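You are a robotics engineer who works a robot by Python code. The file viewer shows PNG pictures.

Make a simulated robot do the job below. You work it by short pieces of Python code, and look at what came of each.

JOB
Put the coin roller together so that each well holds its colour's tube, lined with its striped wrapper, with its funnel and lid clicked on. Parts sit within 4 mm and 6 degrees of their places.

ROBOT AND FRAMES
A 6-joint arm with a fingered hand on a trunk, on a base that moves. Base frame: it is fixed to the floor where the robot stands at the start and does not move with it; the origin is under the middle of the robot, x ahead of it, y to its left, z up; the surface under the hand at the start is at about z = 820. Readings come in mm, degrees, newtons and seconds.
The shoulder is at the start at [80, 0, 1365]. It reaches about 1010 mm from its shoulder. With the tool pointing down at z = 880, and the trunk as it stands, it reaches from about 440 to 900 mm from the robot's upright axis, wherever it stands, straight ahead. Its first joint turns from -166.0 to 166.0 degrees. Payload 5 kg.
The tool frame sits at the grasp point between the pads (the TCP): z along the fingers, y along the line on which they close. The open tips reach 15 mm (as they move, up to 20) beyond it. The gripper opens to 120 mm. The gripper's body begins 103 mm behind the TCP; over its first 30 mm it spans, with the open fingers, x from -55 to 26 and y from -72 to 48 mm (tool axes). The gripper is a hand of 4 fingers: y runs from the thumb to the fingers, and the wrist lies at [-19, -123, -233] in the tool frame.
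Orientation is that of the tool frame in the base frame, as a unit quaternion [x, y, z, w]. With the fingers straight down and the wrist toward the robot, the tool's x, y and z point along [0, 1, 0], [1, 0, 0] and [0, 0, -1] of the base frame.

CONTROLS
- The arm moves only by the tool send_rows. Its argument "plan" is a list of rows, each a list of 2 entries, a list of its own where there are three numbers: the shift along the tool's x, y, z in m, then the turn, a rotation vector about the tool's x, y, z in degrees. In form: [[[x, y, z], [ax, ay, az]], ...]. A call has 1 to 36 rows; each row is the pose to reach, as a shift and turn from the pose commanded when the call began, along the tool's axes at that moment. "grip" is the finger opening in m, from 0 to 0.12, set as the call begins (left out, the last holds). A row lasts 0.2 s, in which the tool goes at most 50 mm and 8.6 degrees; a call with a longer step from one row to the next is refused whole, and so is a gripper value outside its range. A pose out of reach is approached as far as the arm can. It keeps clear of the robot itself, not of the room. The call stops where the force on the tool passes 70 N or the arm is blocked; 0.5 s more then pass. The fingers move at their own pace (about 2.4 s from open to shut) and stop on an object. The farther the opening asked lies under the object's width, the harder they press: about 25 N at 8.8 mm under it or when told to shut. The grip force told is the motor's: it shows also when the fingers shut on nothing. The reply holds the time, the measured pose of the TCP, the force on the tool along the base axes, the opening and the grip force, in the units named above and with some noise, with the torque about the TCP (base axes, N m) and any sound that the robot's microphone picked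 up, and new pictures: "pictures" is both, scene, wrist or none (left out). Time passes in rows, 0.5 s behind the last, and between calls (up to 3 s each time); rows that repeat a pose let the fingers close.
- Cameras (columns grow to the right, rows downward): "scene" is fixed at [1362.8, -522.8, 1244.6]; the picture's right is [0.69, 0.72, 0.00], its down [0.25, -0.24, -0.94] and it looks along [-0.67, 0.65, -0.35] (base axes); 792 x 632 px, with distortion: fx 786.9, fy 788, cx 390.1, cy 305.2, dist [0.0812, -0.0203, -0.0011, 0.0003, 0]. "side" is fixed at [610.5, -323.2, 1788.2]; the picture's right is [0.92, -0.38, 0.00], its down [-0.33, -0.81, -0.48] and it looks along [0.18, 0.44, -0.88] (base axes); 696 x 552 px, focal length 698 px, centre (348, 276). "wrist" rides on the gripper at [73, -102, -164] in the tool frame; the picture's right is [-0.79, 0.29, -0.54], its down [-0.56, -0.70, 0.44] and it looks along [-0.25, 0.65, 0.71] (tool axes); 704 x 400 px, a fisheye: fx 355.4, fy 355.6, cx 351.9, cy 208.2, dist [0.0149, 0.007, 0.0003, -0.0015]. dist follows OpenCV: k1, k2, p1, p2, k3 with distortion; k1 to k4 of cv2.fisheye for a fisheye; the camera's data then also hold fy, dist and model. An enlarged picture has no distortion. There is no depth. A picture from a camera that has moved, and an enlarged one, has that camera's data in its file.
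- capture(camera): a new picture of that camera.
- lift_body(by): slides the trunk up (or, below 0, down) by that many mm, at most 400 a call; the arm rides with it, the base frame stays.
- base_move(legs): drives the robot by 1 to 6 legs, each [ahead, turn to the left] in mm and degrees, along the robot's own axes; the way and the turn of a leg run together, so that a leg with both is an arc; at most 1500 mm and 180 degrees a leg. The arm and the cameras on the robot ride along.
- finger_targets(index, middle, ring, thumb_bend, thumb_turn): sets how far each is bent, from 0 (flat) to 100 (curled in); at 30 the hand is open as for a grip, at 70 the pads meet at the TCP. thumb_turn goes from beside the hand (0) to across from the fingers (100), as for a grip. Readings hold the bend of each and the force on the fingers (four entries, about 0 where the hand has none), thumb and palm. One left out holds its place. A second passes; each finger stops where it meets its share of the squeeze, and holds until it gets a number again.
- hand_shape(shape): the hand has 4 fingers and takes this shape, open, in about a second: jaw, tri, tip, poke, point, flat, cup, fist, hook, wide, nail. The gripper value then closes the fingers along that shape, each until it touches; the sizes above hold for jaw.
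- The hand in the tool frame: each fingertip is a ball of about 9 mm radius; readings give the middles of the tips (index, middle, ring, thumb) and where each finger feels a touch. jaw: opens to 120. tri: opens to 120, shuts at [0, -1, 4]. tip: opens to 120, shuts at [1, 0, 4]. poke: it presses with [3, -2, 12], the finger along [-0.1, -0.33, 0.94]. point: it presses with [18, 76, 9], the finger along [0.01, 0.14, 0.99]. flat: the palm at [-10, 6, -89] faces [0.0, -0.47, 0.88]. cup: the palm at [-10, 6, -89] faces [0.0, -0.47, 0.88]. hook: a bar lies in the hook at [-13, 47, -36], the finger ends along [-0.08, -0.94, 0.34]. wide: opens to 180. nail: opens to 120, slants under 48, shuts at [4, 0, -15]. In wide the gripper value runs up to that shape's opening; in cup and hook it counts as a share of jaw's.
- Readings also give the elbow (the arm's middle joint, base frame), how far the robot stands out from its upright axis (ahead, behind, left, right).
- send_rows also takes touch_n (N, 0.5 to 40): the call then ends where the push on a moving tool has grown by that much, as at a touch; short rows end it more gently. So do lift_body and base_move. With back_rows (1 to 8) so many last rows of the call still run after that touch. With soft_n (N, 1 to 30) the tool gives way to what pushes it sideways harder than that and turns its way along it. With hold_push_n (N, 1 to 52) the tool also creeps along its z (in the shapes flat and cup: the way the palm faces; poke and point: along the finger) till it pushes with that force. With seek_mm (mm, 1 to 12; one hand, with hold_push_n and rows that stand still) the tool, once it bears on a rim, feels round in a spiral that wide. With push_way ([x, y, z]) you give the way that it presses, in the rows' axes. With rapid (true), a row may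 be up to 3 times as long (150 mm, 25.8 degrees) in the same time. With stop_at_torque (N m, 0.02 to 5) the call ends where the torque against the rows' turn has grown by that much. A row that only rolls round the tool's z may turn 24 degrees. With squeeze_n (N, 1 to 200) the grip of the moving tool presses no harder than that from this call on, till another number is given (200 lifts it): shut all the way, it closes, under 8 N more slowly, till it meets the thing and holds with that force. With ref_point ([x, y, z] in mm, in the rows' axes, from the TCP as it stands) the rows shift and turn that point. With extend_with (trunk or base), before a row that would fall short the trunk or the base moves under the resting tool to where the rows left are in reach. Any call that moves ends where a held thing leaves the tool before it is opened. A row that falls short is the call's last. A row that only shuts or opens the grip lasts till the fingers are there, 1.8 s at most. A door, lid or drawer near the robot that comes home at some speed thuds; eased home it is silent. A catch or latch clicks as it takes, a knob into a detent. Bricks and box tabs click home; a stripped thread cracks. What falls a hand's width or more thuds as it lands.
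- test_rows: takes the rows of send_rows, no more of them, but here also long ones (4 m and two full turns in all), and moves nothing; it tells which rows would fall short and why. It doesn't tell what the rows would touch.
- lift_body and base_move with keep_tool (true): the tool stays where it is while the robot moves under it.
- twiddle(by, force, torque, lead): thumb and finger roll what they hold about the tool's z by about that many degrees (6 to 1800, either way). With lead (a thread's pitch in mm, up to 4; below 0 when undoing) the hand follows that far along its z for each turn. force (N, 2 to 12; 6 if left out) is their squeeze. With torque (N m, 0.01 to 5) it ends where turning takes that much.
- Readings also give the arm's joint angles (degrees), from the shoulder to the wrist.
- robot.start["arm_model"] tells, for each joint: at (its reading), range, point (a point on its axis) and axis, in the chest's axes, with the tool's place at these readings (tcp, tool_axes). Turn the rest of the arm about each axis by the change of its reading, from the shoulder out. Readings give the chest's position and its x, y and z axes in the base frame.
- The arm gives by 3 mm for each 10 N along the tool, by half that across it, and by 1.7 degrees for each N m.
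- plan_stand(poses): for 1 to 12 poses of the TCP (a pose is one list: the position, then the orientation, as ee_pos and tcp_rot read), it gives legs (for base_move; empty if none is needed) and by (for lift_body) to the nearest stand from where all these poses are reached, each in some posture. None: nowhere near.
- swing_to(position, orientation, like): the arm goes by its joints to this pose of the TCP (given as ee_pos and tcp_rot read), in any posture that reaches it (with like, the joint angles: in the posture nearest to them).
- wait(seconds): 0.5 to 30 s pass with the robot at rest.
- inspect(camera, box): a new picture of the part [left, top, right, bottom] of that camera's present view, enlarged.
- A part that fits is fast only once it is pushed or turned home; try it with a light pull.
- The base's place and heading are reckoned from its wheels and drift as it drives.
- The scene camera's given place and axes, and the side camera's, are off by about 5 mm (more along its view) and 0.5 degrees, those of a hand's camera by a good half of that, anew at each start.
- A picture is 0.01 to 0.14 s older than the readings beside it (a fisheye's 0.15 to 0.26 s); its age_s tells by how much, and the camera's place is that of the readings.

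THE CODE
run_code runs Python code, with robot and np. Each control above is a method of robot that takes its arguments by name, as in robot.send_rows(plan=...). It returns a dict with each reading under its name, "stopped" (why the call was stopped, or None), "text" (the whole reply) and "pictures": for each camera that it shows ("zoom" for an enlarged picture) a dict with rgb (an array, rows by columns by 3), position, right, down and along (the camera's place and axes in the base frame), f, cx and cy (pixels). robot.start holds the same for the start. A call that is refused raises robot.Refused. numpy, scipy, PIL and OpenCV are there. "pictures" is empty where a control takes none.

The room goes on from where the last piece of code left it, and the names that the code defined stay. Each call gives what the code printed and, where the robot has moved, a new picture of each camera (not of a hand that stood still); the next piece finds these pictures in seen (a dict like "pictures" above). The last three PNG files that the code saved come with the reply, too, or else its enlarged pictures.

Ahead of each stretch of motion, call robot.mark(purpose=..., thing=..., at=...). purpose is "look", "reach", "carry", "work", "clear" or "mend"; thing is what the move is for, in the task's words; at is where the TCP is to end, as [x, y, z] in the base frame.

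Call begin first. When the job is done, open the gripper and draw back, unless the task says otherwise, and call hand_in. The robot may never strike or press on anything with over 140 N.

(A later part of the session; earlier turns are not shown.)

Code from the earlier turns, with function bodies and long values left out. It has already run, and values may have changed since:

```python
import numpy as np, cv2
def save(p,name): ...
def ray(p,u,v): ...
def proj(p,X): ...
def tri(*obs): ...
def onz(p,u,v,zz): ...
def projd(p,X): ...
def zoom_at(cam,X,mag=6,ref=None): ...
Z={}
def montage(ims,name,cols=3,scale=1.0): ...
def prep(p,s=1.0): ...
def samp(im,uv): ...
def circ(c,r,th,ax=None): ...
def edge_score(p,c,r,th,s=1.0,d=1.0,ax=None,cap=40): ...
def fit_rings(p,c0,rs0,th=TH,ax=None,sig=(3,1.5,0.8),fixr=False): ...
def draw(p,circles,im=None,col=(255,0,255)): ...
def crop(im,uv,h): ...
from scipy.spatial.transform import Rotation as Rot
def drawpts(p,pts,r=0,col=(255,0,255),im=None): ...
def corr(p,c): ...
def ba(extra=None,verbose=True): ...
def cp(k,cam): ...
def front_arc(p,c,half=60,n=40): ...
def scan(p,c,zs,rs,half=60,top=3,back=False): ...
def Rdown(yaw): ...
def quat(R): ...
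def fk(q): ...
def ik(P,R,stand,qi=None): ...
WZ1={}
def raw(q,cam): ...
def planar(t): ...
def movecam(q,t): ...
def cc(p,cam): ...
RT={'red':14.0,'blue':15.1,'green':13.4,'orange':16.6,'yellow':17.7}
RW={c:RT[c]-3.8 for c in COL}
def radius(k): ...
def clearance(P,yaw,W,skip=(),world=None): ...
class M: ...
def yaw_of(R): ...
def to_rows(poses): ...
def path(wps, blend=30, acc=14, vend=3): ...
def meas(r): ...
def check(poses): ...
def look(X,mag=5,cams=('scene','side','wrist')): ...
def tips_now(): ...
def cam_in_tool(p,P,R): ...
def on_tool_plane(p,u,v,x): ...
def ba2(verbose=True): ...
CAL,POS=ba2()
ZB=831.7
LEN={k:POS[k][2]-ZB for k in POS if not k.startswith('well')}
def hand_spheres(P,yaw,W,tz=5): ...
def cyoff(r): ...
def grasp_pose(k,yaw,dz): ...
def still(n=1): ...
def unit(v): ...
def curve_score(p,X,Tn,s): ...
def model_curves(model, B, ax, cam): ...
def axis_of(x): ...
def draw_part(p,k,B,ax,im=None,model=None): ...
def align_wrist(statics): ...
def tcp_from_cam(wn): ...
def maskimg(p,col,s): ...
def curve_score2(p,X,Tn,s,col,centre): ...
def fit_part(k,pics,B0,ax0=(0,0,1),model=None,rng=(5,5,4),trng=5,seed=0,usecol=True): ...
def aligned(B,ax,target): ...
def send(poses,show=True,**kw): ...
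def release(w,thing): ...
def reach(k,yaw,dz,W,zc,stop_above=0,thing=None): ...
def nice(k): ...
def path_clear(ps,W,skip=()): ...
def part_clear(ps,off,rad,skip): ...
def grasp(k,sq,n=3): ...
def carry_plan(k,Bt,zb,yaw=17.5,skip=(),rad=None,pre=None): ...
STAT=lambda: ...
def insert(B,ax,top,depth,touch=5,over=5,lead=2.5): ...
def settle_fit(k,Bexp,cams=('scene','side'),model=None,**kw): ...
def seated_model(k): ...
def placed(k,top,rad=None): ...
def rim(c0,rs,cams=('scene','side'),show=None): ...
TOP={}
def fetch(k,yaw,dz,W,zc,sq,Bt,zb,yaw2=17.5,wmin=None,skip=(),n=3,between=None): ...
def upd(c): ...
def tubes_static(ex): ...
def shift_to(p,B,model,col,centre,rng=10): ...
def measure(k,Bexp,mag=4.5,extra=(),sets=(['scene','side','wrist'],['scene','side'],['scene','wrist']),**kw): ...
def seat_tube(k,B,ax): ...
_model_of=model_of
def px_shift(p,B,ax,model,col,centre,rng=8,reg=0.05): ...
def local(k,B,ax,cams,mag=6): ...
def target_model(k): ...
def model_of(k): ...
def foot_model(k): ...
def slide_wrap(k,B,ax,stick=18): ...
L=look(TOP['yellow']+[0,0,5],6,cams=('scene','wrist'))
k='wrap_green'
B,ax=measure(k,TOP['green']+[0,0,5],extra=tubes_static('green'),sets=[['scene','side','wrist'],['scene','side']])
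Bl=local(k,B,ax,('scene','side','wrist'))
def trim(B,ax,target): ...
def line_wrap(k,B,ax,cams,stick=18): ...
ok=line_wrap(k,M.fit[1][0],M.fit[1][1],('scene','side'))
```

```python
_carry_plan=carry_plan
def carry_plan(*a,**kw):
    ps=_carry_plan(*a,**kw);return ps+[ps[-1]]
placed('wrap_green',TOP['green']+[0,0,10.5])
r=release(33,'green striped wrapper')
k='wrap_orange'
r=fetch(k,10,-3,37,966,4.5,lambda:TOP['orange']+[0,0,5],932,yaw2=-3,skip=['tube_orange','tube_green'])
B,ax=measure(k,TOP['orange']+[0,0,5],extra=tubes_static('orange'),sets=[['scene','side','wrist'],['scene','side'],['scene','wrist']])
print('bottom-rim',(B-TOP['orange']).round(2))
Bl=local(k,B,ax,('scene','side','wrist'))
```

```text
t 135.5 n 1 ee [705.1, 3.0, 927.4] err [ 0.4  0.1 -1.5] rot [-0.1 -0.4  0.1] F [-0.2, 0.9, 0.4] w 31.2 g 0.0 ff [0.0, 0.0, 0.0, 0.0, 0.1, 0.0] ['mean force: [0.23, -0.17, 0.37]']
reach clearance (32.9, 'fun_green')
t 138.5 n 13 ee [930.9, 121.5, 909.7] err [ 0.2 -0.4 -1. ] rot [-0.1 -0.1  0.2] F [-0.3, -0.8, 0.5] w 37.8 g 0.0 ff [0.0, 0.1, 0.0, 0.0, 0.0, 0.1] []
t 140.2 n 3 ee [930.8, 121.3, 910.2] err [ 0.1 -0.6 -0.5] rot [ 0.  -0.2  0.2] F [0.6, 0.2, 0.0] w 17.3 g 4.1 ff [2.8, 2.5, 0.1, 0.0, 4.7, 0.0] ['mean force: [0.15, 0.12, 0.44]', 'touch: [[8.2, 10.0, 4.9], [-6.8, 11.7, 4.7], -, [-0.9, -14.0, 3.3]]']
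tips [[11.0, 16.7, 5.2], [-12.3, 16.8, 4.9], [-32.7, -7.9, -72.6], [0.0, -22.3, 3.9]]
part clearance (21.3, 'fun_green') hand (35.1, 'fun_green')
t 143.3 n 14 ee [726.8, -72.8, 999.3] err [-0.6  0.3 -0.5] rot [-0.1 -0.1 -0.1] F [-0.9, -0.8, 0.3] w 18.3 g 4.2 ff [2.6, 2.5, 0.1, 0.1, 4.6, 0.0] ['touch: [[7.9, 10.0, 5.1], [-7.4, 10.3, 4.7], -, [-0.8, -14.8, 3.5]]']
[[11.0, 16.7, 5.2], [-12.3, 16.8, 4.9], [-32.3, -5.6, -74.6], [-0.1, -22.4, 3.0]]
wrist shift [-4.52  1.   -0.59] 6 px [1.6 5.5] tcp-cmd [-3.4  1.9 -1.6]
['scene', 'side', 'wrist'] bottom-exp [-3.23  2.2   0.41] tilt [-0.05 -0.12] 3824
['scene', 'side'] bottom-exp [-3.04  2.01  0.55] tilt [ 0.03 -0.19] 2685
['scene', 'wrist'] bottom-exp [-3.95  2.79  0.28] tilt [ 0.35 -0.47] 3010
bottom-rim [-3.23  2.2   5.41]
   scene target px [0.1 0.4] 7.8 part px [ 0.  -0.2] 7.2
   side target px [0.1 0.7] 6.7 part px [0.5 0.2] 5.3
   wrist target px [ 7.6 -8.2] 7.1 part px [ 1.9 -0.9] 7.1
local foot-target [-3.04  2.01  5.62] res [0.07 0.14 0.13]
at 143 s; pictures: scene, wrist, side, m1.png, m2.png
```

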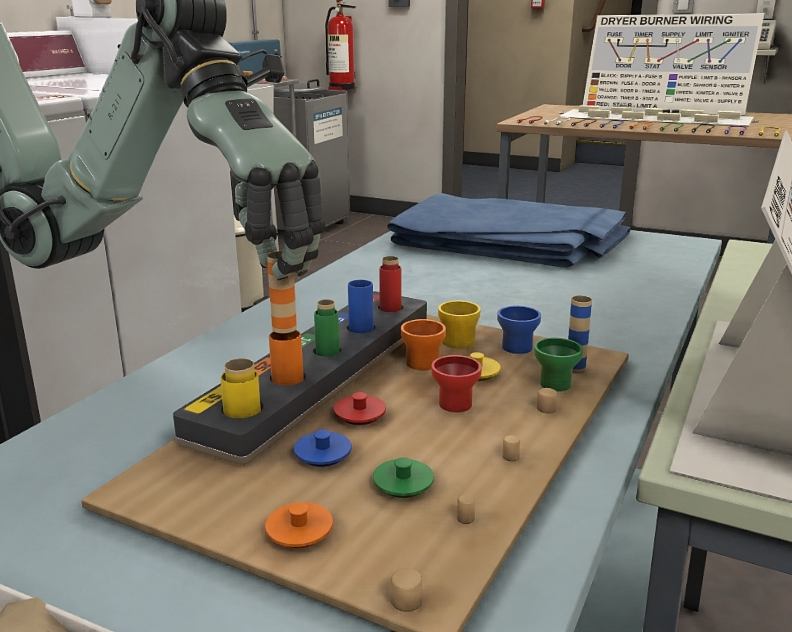

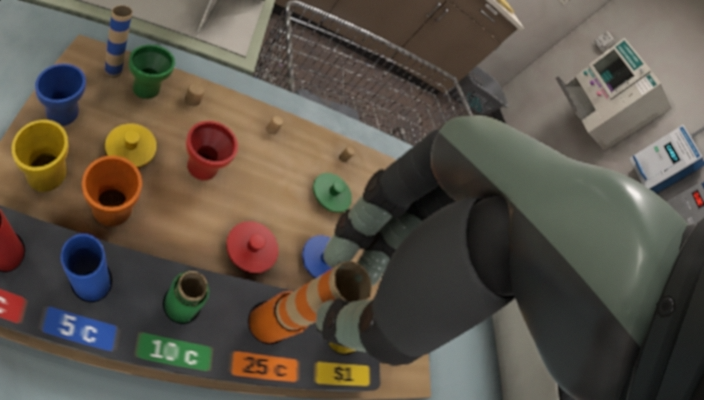

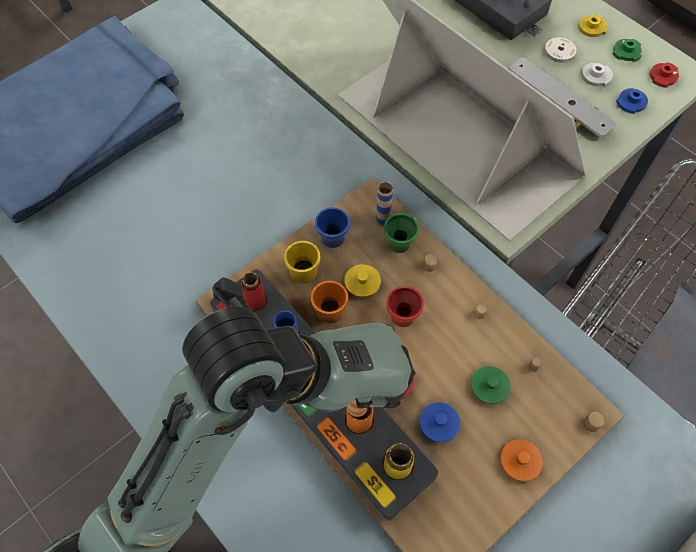

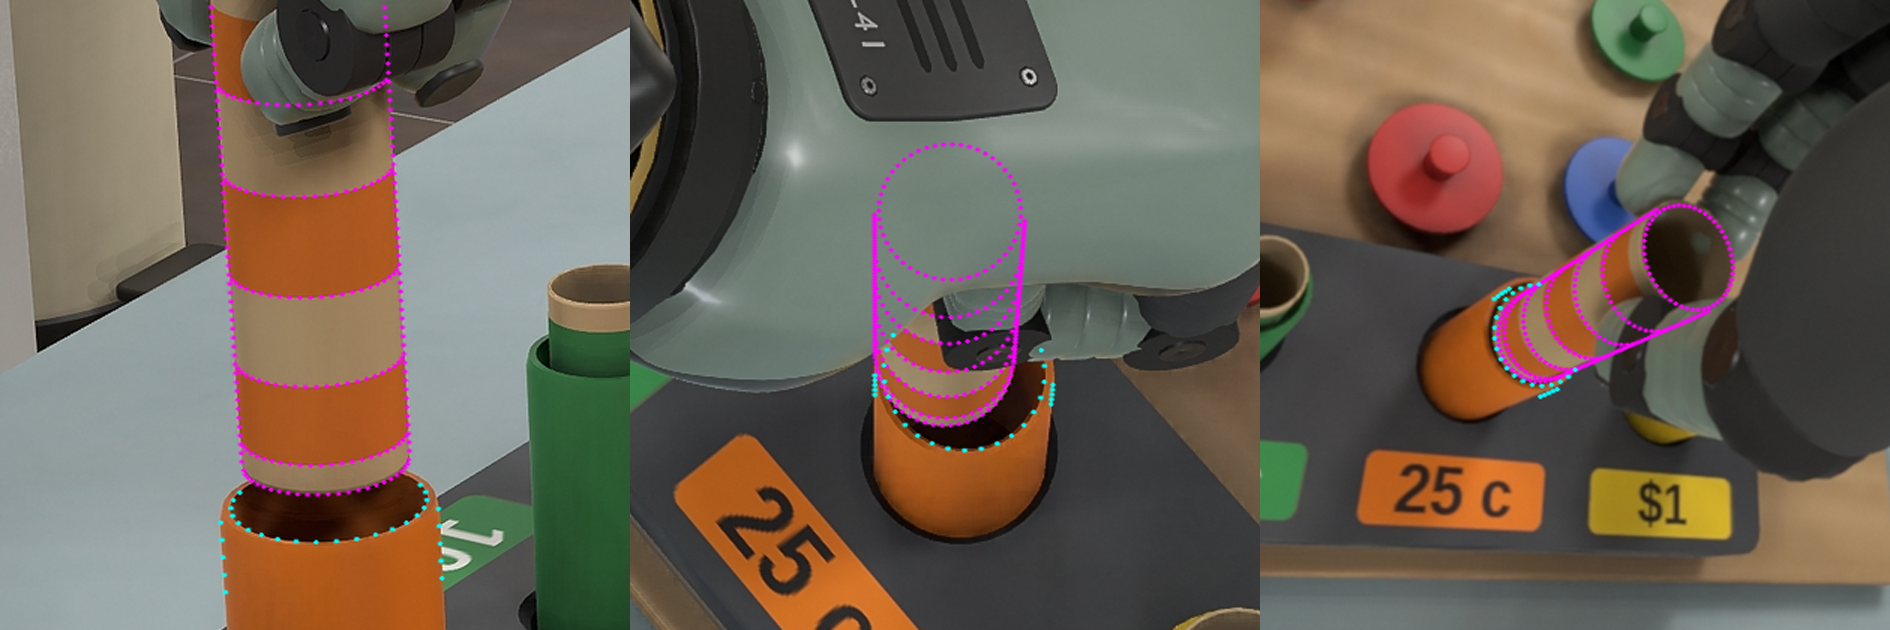

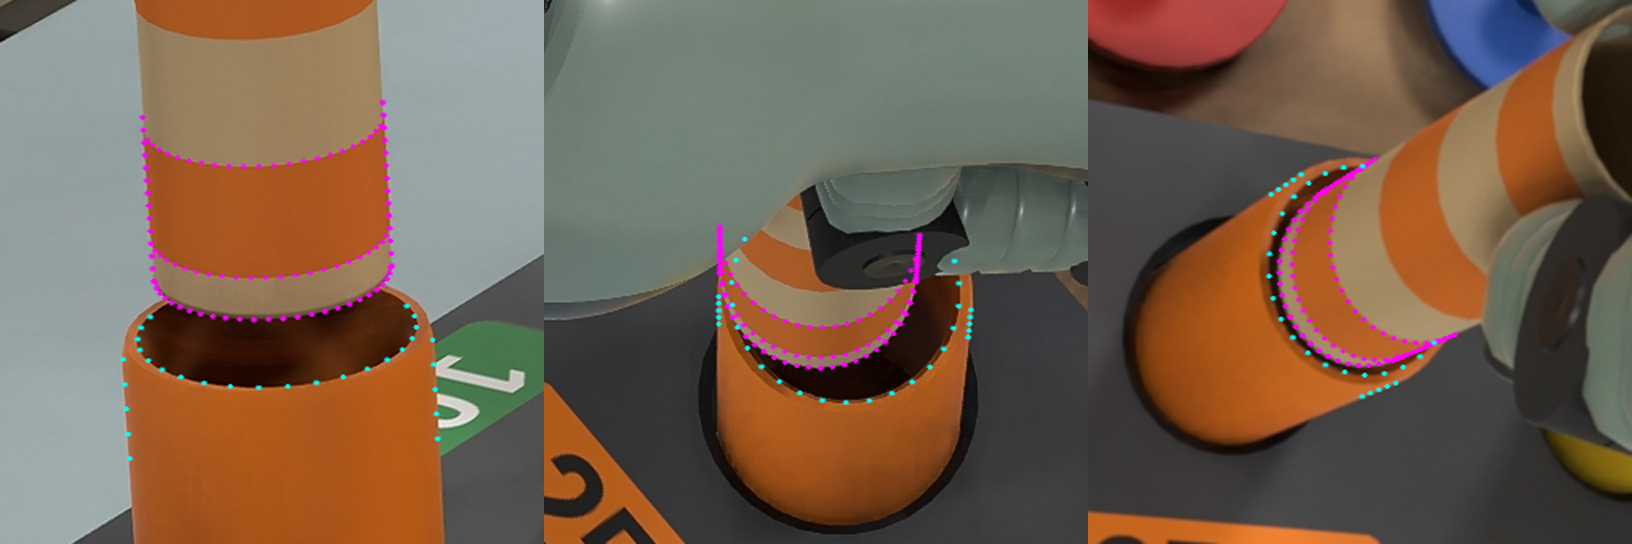

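```python
ok=line_wrap(k,Bl,M.fit[1][1],('scene','side','wrist'));print(ok)
if ok:
    placed('wrap_orange',TOP['orange']+[0,0,10.5])
    r=release(37,'orange striped wrapper')
    k='wrap_blue'
    r=fetch(k,17,-3,35,970,4.5,lambda:TOP['blue']+[2,-1.3,5],940,yaw2=17,skip=['tube_orange','tube_blue'])
    B,ax=measure(k,TOP['blue']+[0,0,5],extra=tubes_static('blue'),sets=[['scene','side','wrist'],['scene','side']])
    print('bottom-rim',(B-TOP['blue']).round(2))
    Bl=local(k,B,ax,('scene','side','wrist'))
```

```text
t 144.1 n 3 ee [730.3, -74.7, 996.8] err [-0.1  0.2 -0.9] rot [ 0.1 -0.  -0.2] F [-0.4, -0.6, 0.2] w 18.2 g 4.5 ff [2.0, 2.8, 0.1, 0.0, 4.7, 0.1] ['touch: [[7.9, 8.5, 5.2], [-7.1, 9.9, 5.3], -, [-1.2, -14.0, 3.0]]']
wrist shift [-1.55  0.41 -0.23] 6 px [-0.2  0.6] tcp-cmd [-0.7  0.7 -0.9]
['scene', 'side', 'wrist'] bottom-exp [ 1.93 -0.85  0.35] tilt [-1.11  0.09] 4227
   scene target px [-0.   0.3] 7.8 part px [0.1 0.1] 7.4
   side target px [0.2 1.1] 6.6 part px [ 0.2 -0.8] 5.6
   wrist target px [ 5.2 -4.7] 7.3 part px [-0.8  1.2] 6.8
local foot-target [ 1.84 -0.76  3.77] res [0.02 0.22 0.22]
foot-rim [ 1.89 -0.81  3.81]
False
at 144 s; pictures: scene, wrist, side, m1.png, m2.png
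```

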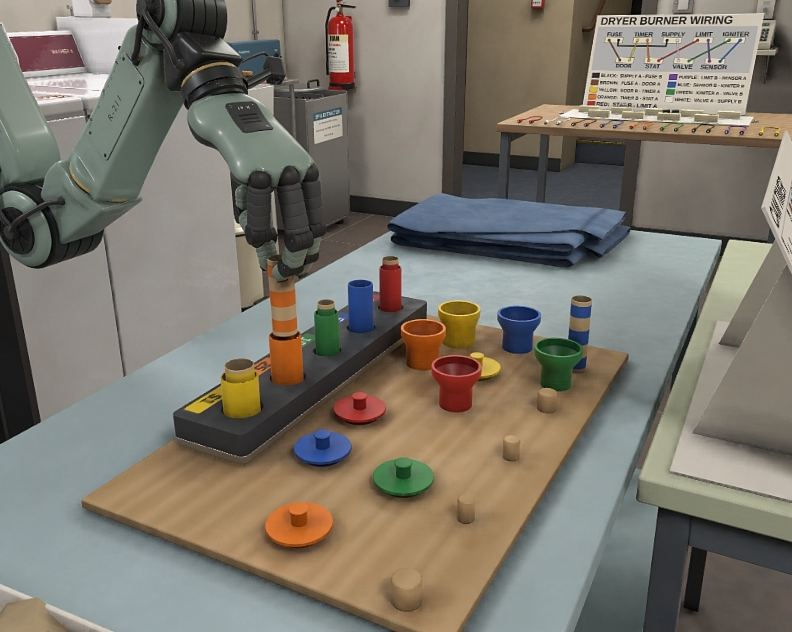

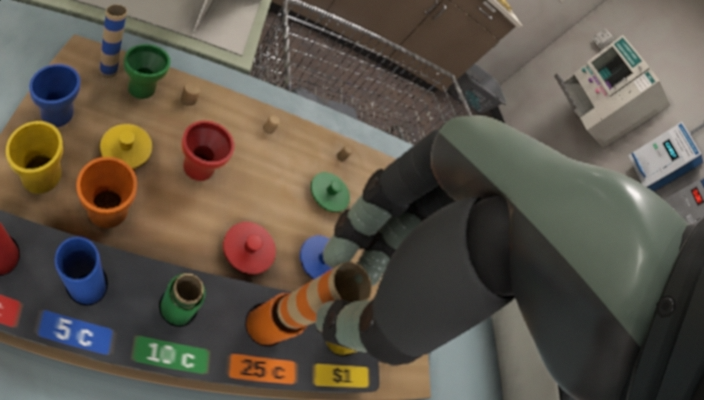

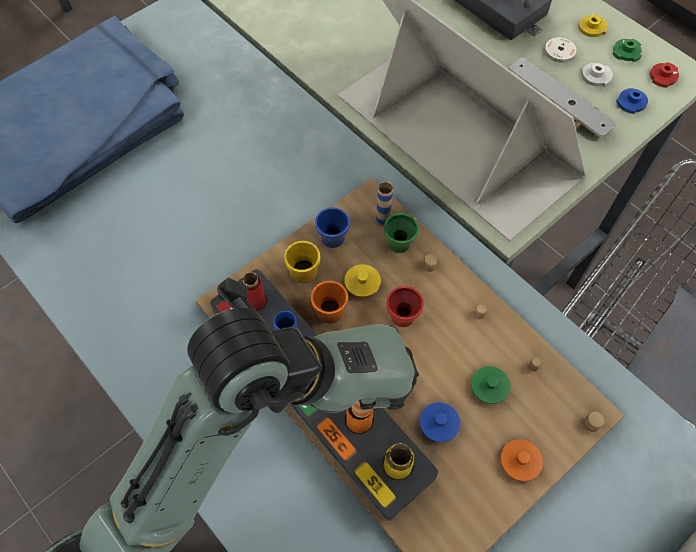

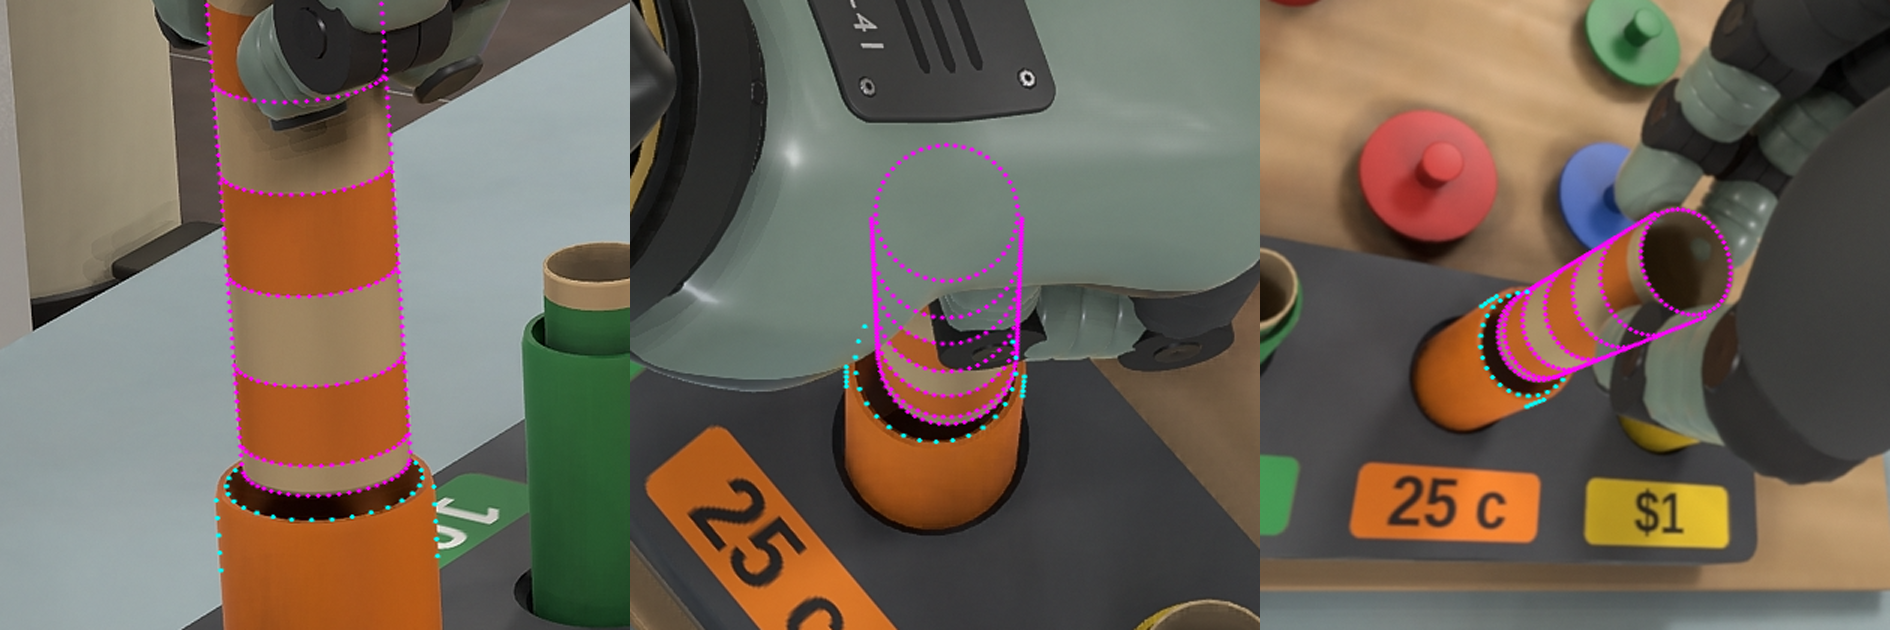

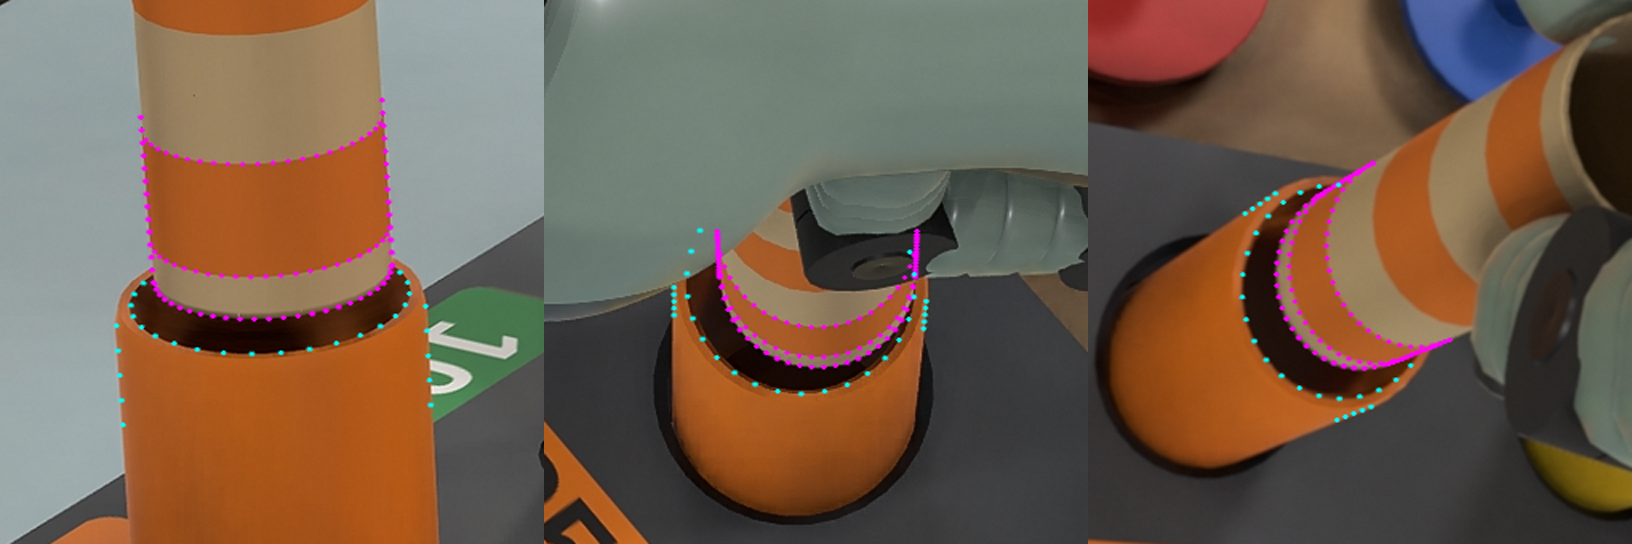

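```python
Bq=M.B.copy();Bq[:2]=TOP['orange'][:2]+(M.B-TOP['orange'])[:2]*0.65
ok=slide_wrap(k,Bq,unit(M.ax+[0,0,1]));print(ok)
if ok:
    placed('wrap_orange',TOP['orange']+[0,0,10.5])
    r=release(37,'orange striped wrapper')
    k='wrap_blue'
    r=fetch(k,17,-3,35,970,4.5,lambda:TOP['blue']+[1.2,-1.0,5],940,yaw2=17,skip=['tube_orange','tube_blue'])
    B,ax=measure(k,TOP['blue']+[0,0,5],extra=tubes_static('blue'),sets=[['scene','side','wrist'],['scene','side']])
    print('bottom-rim',(B-TOP['blue']).round(2))
    Bl=local(k,B,ax,('scene','side','wrist'))
```

```text
t 147.6 n 16 ee [730.7, -74.3, 930.5] err [0.8 0.1 0.6] rot [-0.4 -0.3 -0.2] F [-0.2, -0.5, 2.0] w 18.3 g 4.7 ff [2.0, 5.8, 0.0, 0.1, 5.1, 0.0] ['touch: [[9.5, 9.5, 4.5], [-7.9, 10.5, 8.9], -, [-1.2, -14.8, 3.6]]']
sank 63.4 of 64.0
True
t 149.3 n 1 ee [730.6, -73.9, 928.6] err [ 0.7  0.5 -1.3] rot [-0.3 -0.  -0.2] F [-0.2, -0.3, 0.4] w 36.1 g 0.0 ff [0.0, 0.0, 0.1, 0.0, 0.1, 0.0] ['mean force: [0.03, 0.04, 1.45]']
reach clearance (33.4, 'fun_green')
t 152.7 n 15 ee [898.3, 226.5, 918.2] err [ 0.7 -0.4 -0.6] rot [ 0.2 -0.1 -0. ] F [0.0, -0.1, -0.1] w 34.4 g 0.0 ff [0.1, 0.0, 0.0, 0.1, 0.0, 0.0] []
t 154.4 n 3 ee [898.3, 226.2, 918.2] err [ 0.7 -0.7 -0.6] rot [ 0.2 -0.3 -0. ] F [0.1, 0.2, -0.2] w 15.5 g 5.1 ff [1.9, 2.7, 0.0, 0.0, 4.5, 0.0] ['mean force: [-0.18, 0.04, 0.24]', 'touch: [[7.4, 12.3, 5.5], [-6.1, 12.5, 4.9], -, [-0.7, -9.8, 4.2]]']
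tips [[11.6, 16.9, 4.7], [-10.4, 16.5, 4.8], [-32.5, -8.0, -73.1], [0.3, -18.0, 4.0]]
part clearance (12.4, 'fun_green') hand (34.9, 'fun_green')
t 157.5 n 14 ee [680.8, 76.5, 1013.0] err [-0.6  0.7 -2.9] rot [-0.1 -0.1 -0.2] F [0.5, 0.3, 0.9] w 14.8 g 4.3 ff [2.0, 2.8, 0.0, 0.0, 4.4, 0.1] ['touch: [[7.1, 12.3, 4.8], [-6.4, 11.8, 4.8], -, [-0.3, -10.5, 4.5]]']
[[11.6, 16.9, 4.7], [-10.4, 16.5, 4.8], [-33.1, -6.4, -74.5], [0.3, -18.0, 4.0]]
wrist shift [-1.36  1.13  1.19] 5 px [ 0.2 -0.1] tcp-cmd [-1.7  2.5  0.1]
['scene', 'side', 'wrist'] bottom-exp [-1.92 -0.06 -0.39] tilt [1.7  1.01] 4904
['scene', 'side'] bottom-exp [-1.87 -0.13 -0.47] tilt [1.51 1.16] 3545
bottom-rim [-1.92 -0.06  4.61]
   scene target px [0.2 0.2] 8.1 part px [0.  0.7] 7.8
   side target px [ 0.1 -0.1] 6.9 part px [-0.   0.6] 7.8
   wrist target px [5.3 0.2] 6.6 part px [ 1.5 -2. ] 6.9
local foot-target [-1.69 -0.13  4.61] res [0.13 0.29 0.38]
at 157 s; pictures: scene, wrist, side, m1.png, m2.png
```

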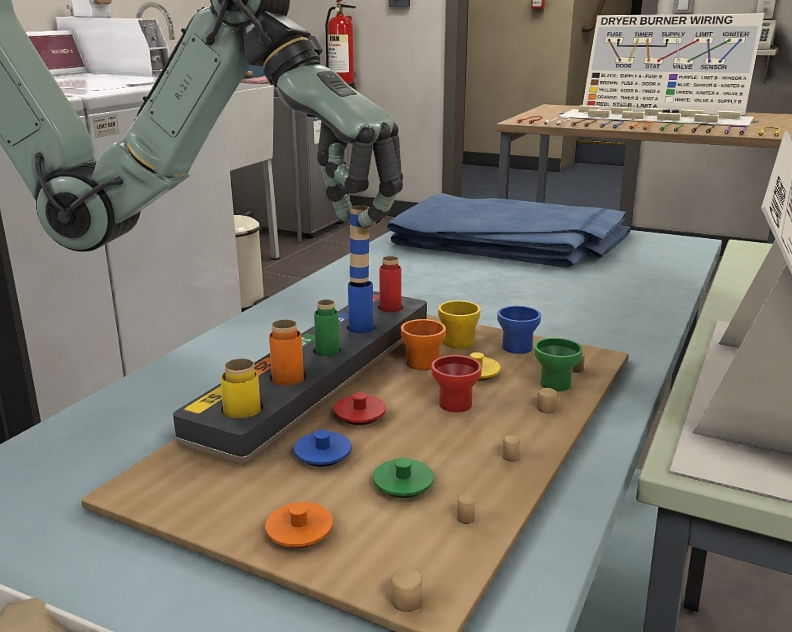

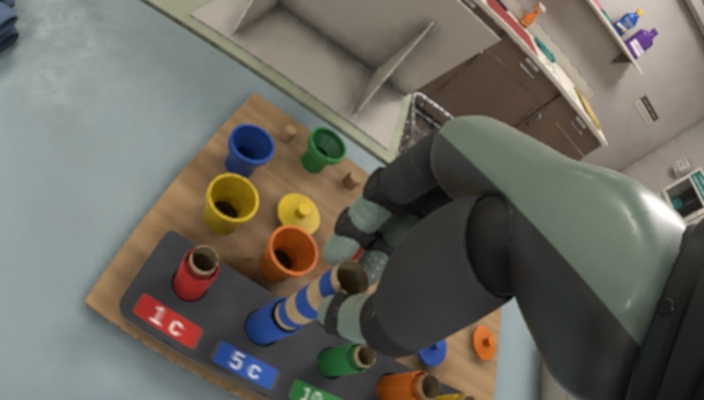

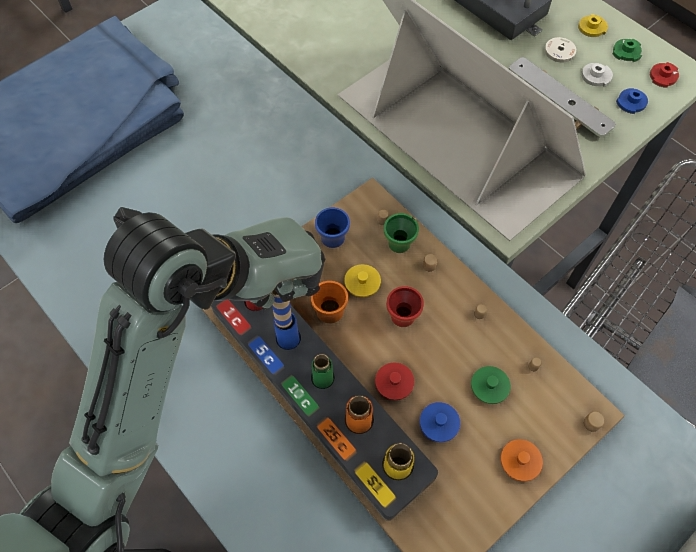

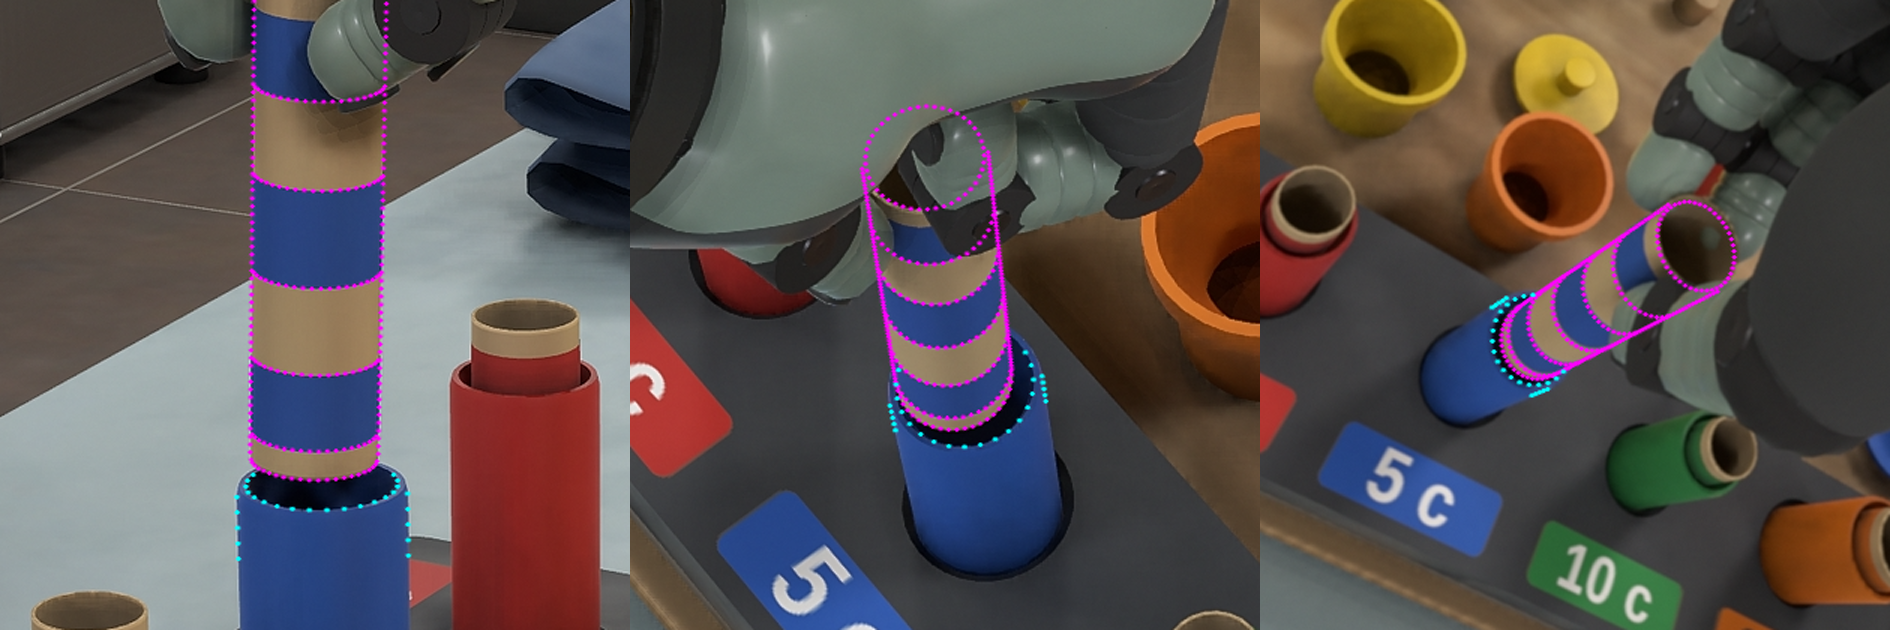

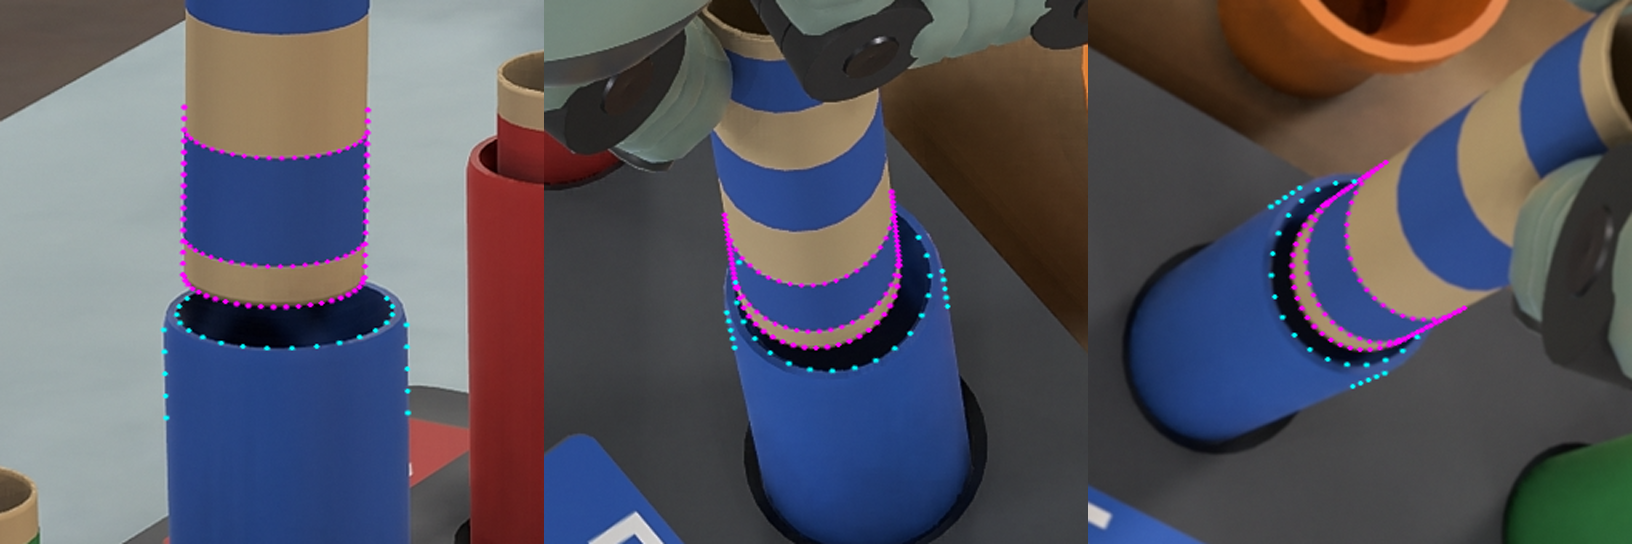

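```python
Bq=(B+Bl)/2;Bq[:2]=TOP['blue'][:2]+(Bq-TOP['blue'])[:2]*0.75
ok=slide_wrap(k,Bq,unit(ax+[0,0,.4]));print(ok)
# inner rings of the funnels, from the side camera and from earlier wrist views
def inner_scan(pics,c,zs,rs):
    Sg=np.zeros((len(zs),len(rs)))
    for p in pics:
        th=front_arc(p,c,80)+np.pi
        Sg+=np.array([[edge_score(p,[c[0],c[1],zz],r_,th,1.0,1.0) for r_ in rs] for zz in zs])
    out=[]
    for _ in range(4):
        i,j=np.unravel_index(Sg.argmax(),Sg.shape);out.append((round(float(zs[i]-ZB),1),round(float(rs[j]),1),round(float(Sg[i,j]),1)))
        Sg[max(0,i-10):i+11,max(0,j-8):j+9]=0
    return out
ims=[]
for c in('red','green','orange','yellow','blue'):
    kk='fun_'+c;p1=cc(Z[kk]['side'],'side');p2=cc(WZ1[kk],'wrist')
    shift_to(p2,POS[kk],[('ring',0,24,180),('ring',0,27,180)],None,POS[kk],rng=8)
    print(c,'RT',RT[c],inner_scan([p1,p2],POS[kk],np.arange(ZB,ZB+36,.4),np.arange(RT[c]-4,RT[c]+3,.15)))
    for p in(p1,p2):
        im=crop(p['rgb'],proj(p,POS[kk]-[0,0,15]),140);ims.append(cv2.resize((255*(im/255.)**0.5).astype(np.uint8),None,fx=1.4,fy=1.4,interpolation=cv2.INTER_CUBIC))
montage(ims,'m1.png',4)
```

```text
t 161.9 n 18 ee [681.0, 74.3, 938.8] err [ 0.1 -0.5 -0.4] rot [-0.   0.  -0.1] F [0.1, 0.7, 0.9] w 15.8 g 4.7 ff [2.8, 3.7, 0.0, 0.0, 5.1, 0.1] ['touch: [[6.9, 11.7, 4.1], [-7.0, 11.7, 5.7], -, [-1.1, -9.5, 3.7]]', 'stopped in row 18: the force on the tool changed by as much as was asked; the commanded pose now lies on the r']
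sank 72.5 of 72.1
True
red RT 14.0 [(10.0, 11.7, 12.0), (24.8, 11.4, 9.8), (6.8, 13.0, 9.6), (13.2, 10.3, 9.2)]
green RT 13.4 [(10.8, 10.8, 11.7), (24.0, 11.1, 11.5), (26.4, 9.7, 10.1), (8.0, 12.1, 9.7)]
orange RT 16.6 [(10.0, 14.3, 13.7), (14.4, 13.1, 9.9), (5.6, 15.3, 9.9), (1.2, 16.5, 8.1)]
yellow RT 17.7 [(10.0, 15.4, 14.3), (14.4, 14.5, 10.0), (5.6, 16.3, 10.0), (1.2, 17.2, 8.7)]
blue RT 15.1 [(10.4, 12.6, 12.5), (13.2, 11.2, 9.1), (6.8, 14.0, 8.9), (2.4, 15.3, 7.4)]
at 162 s; pictures: scene, wrist, side, m1.png
```

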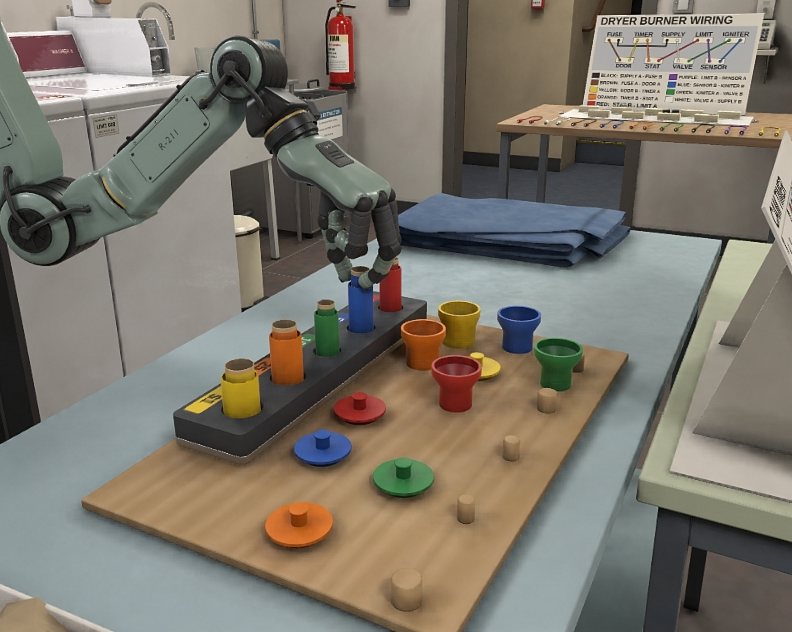

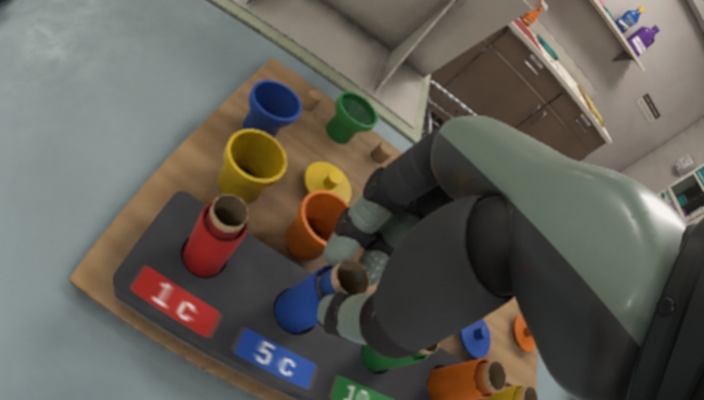

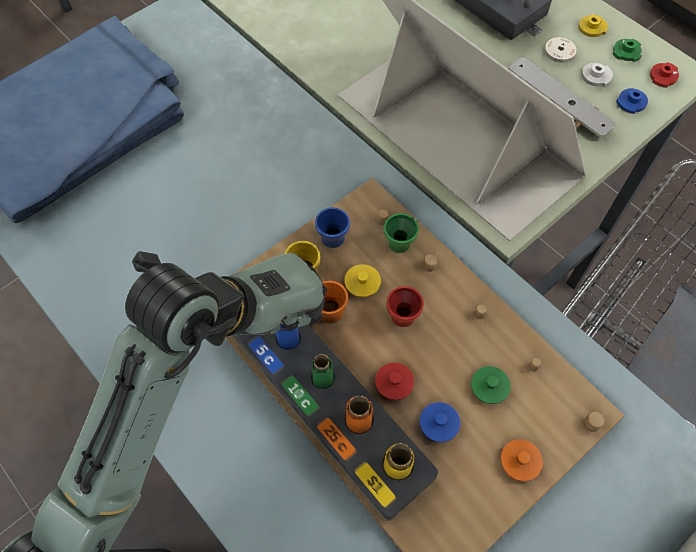

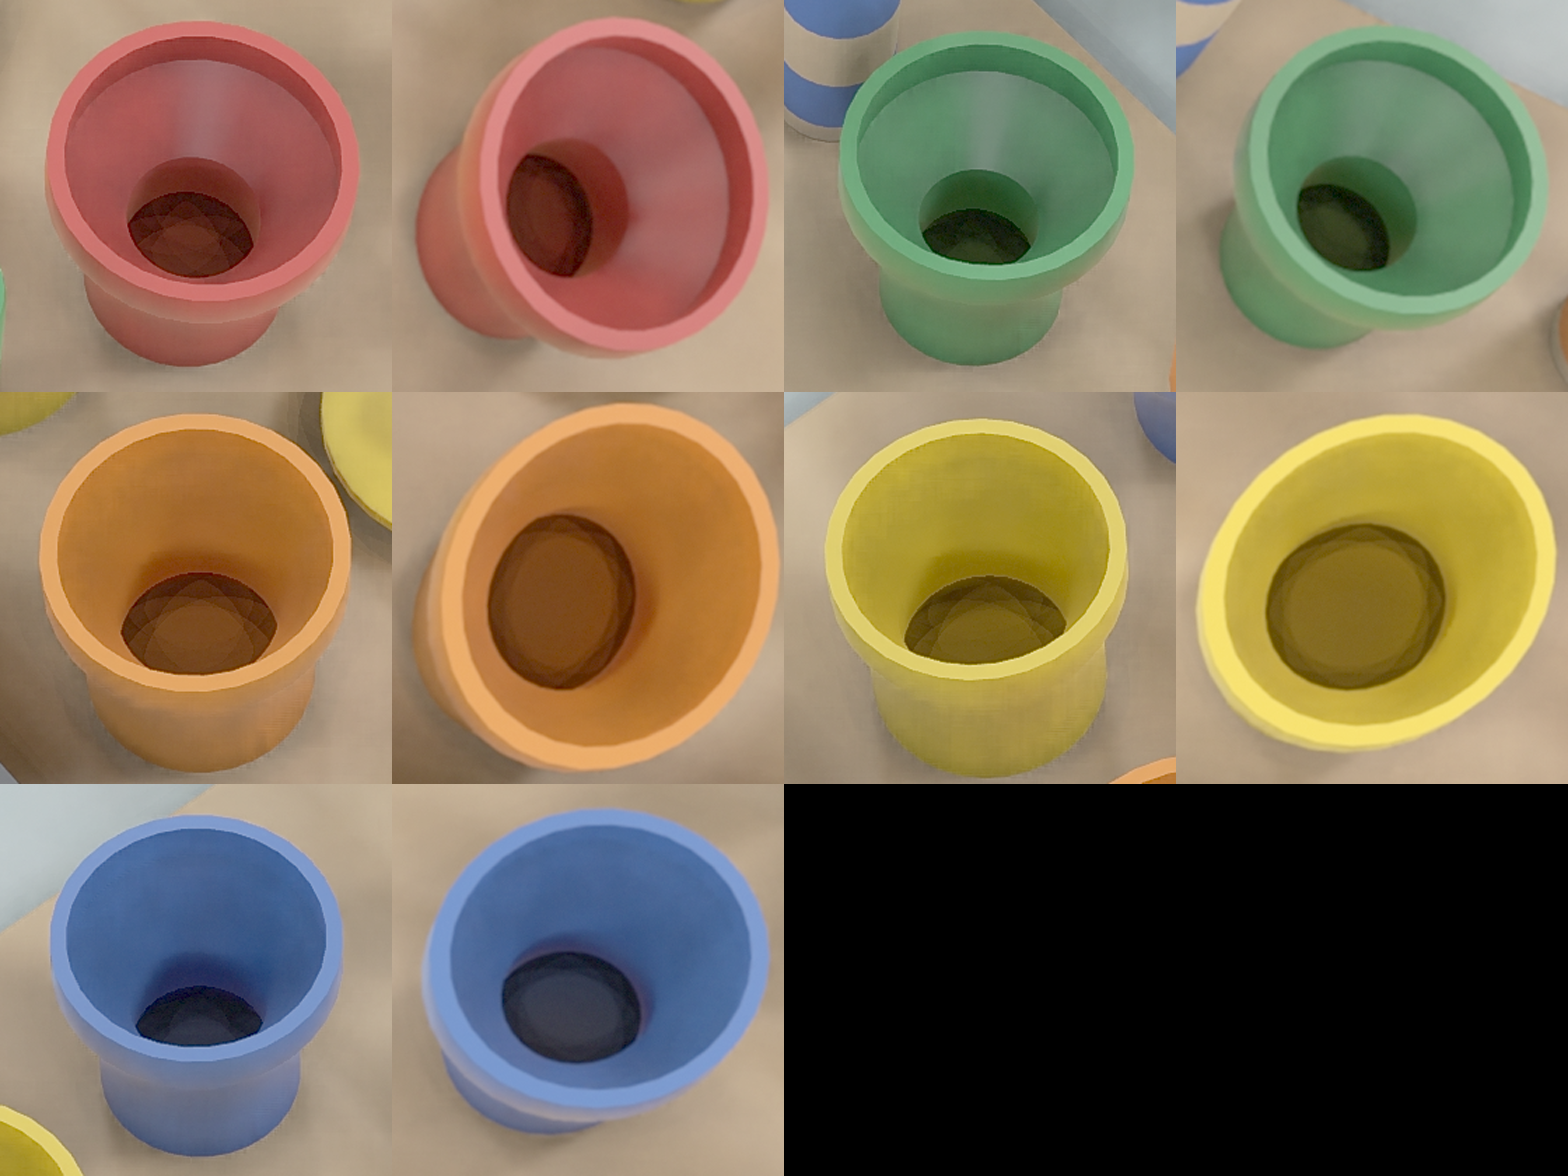

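```python
placed('wrap_blue',TOP['blue']+[0,0,10.5])
WT={}
def tube_and_wrap(c,cams=('scene','side'),ims=None):
    ob=[];ob2=[]
    for cam in cams:
        p=cc(zoom_at(cam,TOP[c]+([0,0,5] if cam=='scene' else 0),6),cam)
        tm=[('ring',0,RT[c]-1.3,80),('ring',0,RT[c],80)]+[('side',-25,0,RT[c]+.45)]*2
        dt,s1=px_shift(p,TOP[c],[0,0,1.],tm,None,TOP[c],8)
        W0=TOP[c]+[0,0,10.3];wm=[('ring',0,RW[c]-.5,180),('side',-7,0,RW[c]+.3),('ring',-.06*LEN['wrap_'+c],RW[c]+.3,75)]
        dw,s2=px_shift(p,W0,[0,0,1.],wm,None,W0,16,0.0)
        ob.append((p,*(proj(p,TOP[c])+dt)));ob2.append((p,*(proj(p,W0)+dw)))
        if ims is not None:
            q=dict(p);q['cx']+=dw[0];q['cy']+=dw[1];im=draw_part(q,'wrap_'+c,W0,np.array([0,0,1.]),model=wm)
            q=dict(p);q['cx']+=dt[0];q['cy']+=dt[1];im=draw_part(q,'wrap_'+c,TOP[c],np.array([0,0,1.]),im=im,model=tm)
            ims.append(crop(im,proj(p,TOP[c]),150))
    T,r1=tri(*ob);W_,r2=tri(*ob2)
    print(c,'tube-well',(T-POS['well_'+c]).round(2),'wrap-tube',(W_-T).round(2),np.round(r1+r2,2))
    return T,W_
ims=[]
for c in('yellow','orange','green'):
    TOP[c],WT[c]=tube_and_wrap(c,ims=ims)
montage(ims,'m1.png',6)
for k in ['fun_orange','fun_blue','fun_yellow','fun_red','fun_green']:
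    print(k,[(yaw,clearance(POS[k],yaw,66,[k])[0]) for yaw in(-30,-15,0,17,30,45)])
```

```text
yellow tube-well [-0.04 -0.33 35.88] wrap-tube [ 0.64  0.55 12.16] [0.12 0.12 0.03 0.03]
orange tube-well [-0.51 -0.04 50.07] wrap-tube [-0.31 -0.25 12.04] [0.07 0.07 0.02 0.02]
green tube-well [ 0.99  1.08 48.33] wrap-tube [-0.37 -0.55 11.76] [0.7  0.7  0.04 0.04]
fun_orange [(-30, 14.3), (-15, 13.2), (0, 12.2), (17, 3.7), (30, 4.2), (45, 12.3)]
fun_blue [(-30, 11.4), (-15, 10.0), (0, 8.2), (17, -0.6), (30, -3.4), (45, -0.8)]
fun_yellow [(-30, 14.5), (-15, 6.7), (0, -5.3), (17, -8.5), (30, -8.5), (45, -8.5)]
fun_red [(-30, 26.1), (-15, 27.8), (0, 34.5), (17, 46.4), (30, 41.5), (45, 32.6)]
fun_green [(-30, 23.2), (-15, 25.4), (0, 32.4), (17, 38.1), (30, 37.1), (45, 40.2)]
at 162 s; pictures: m1.png
```

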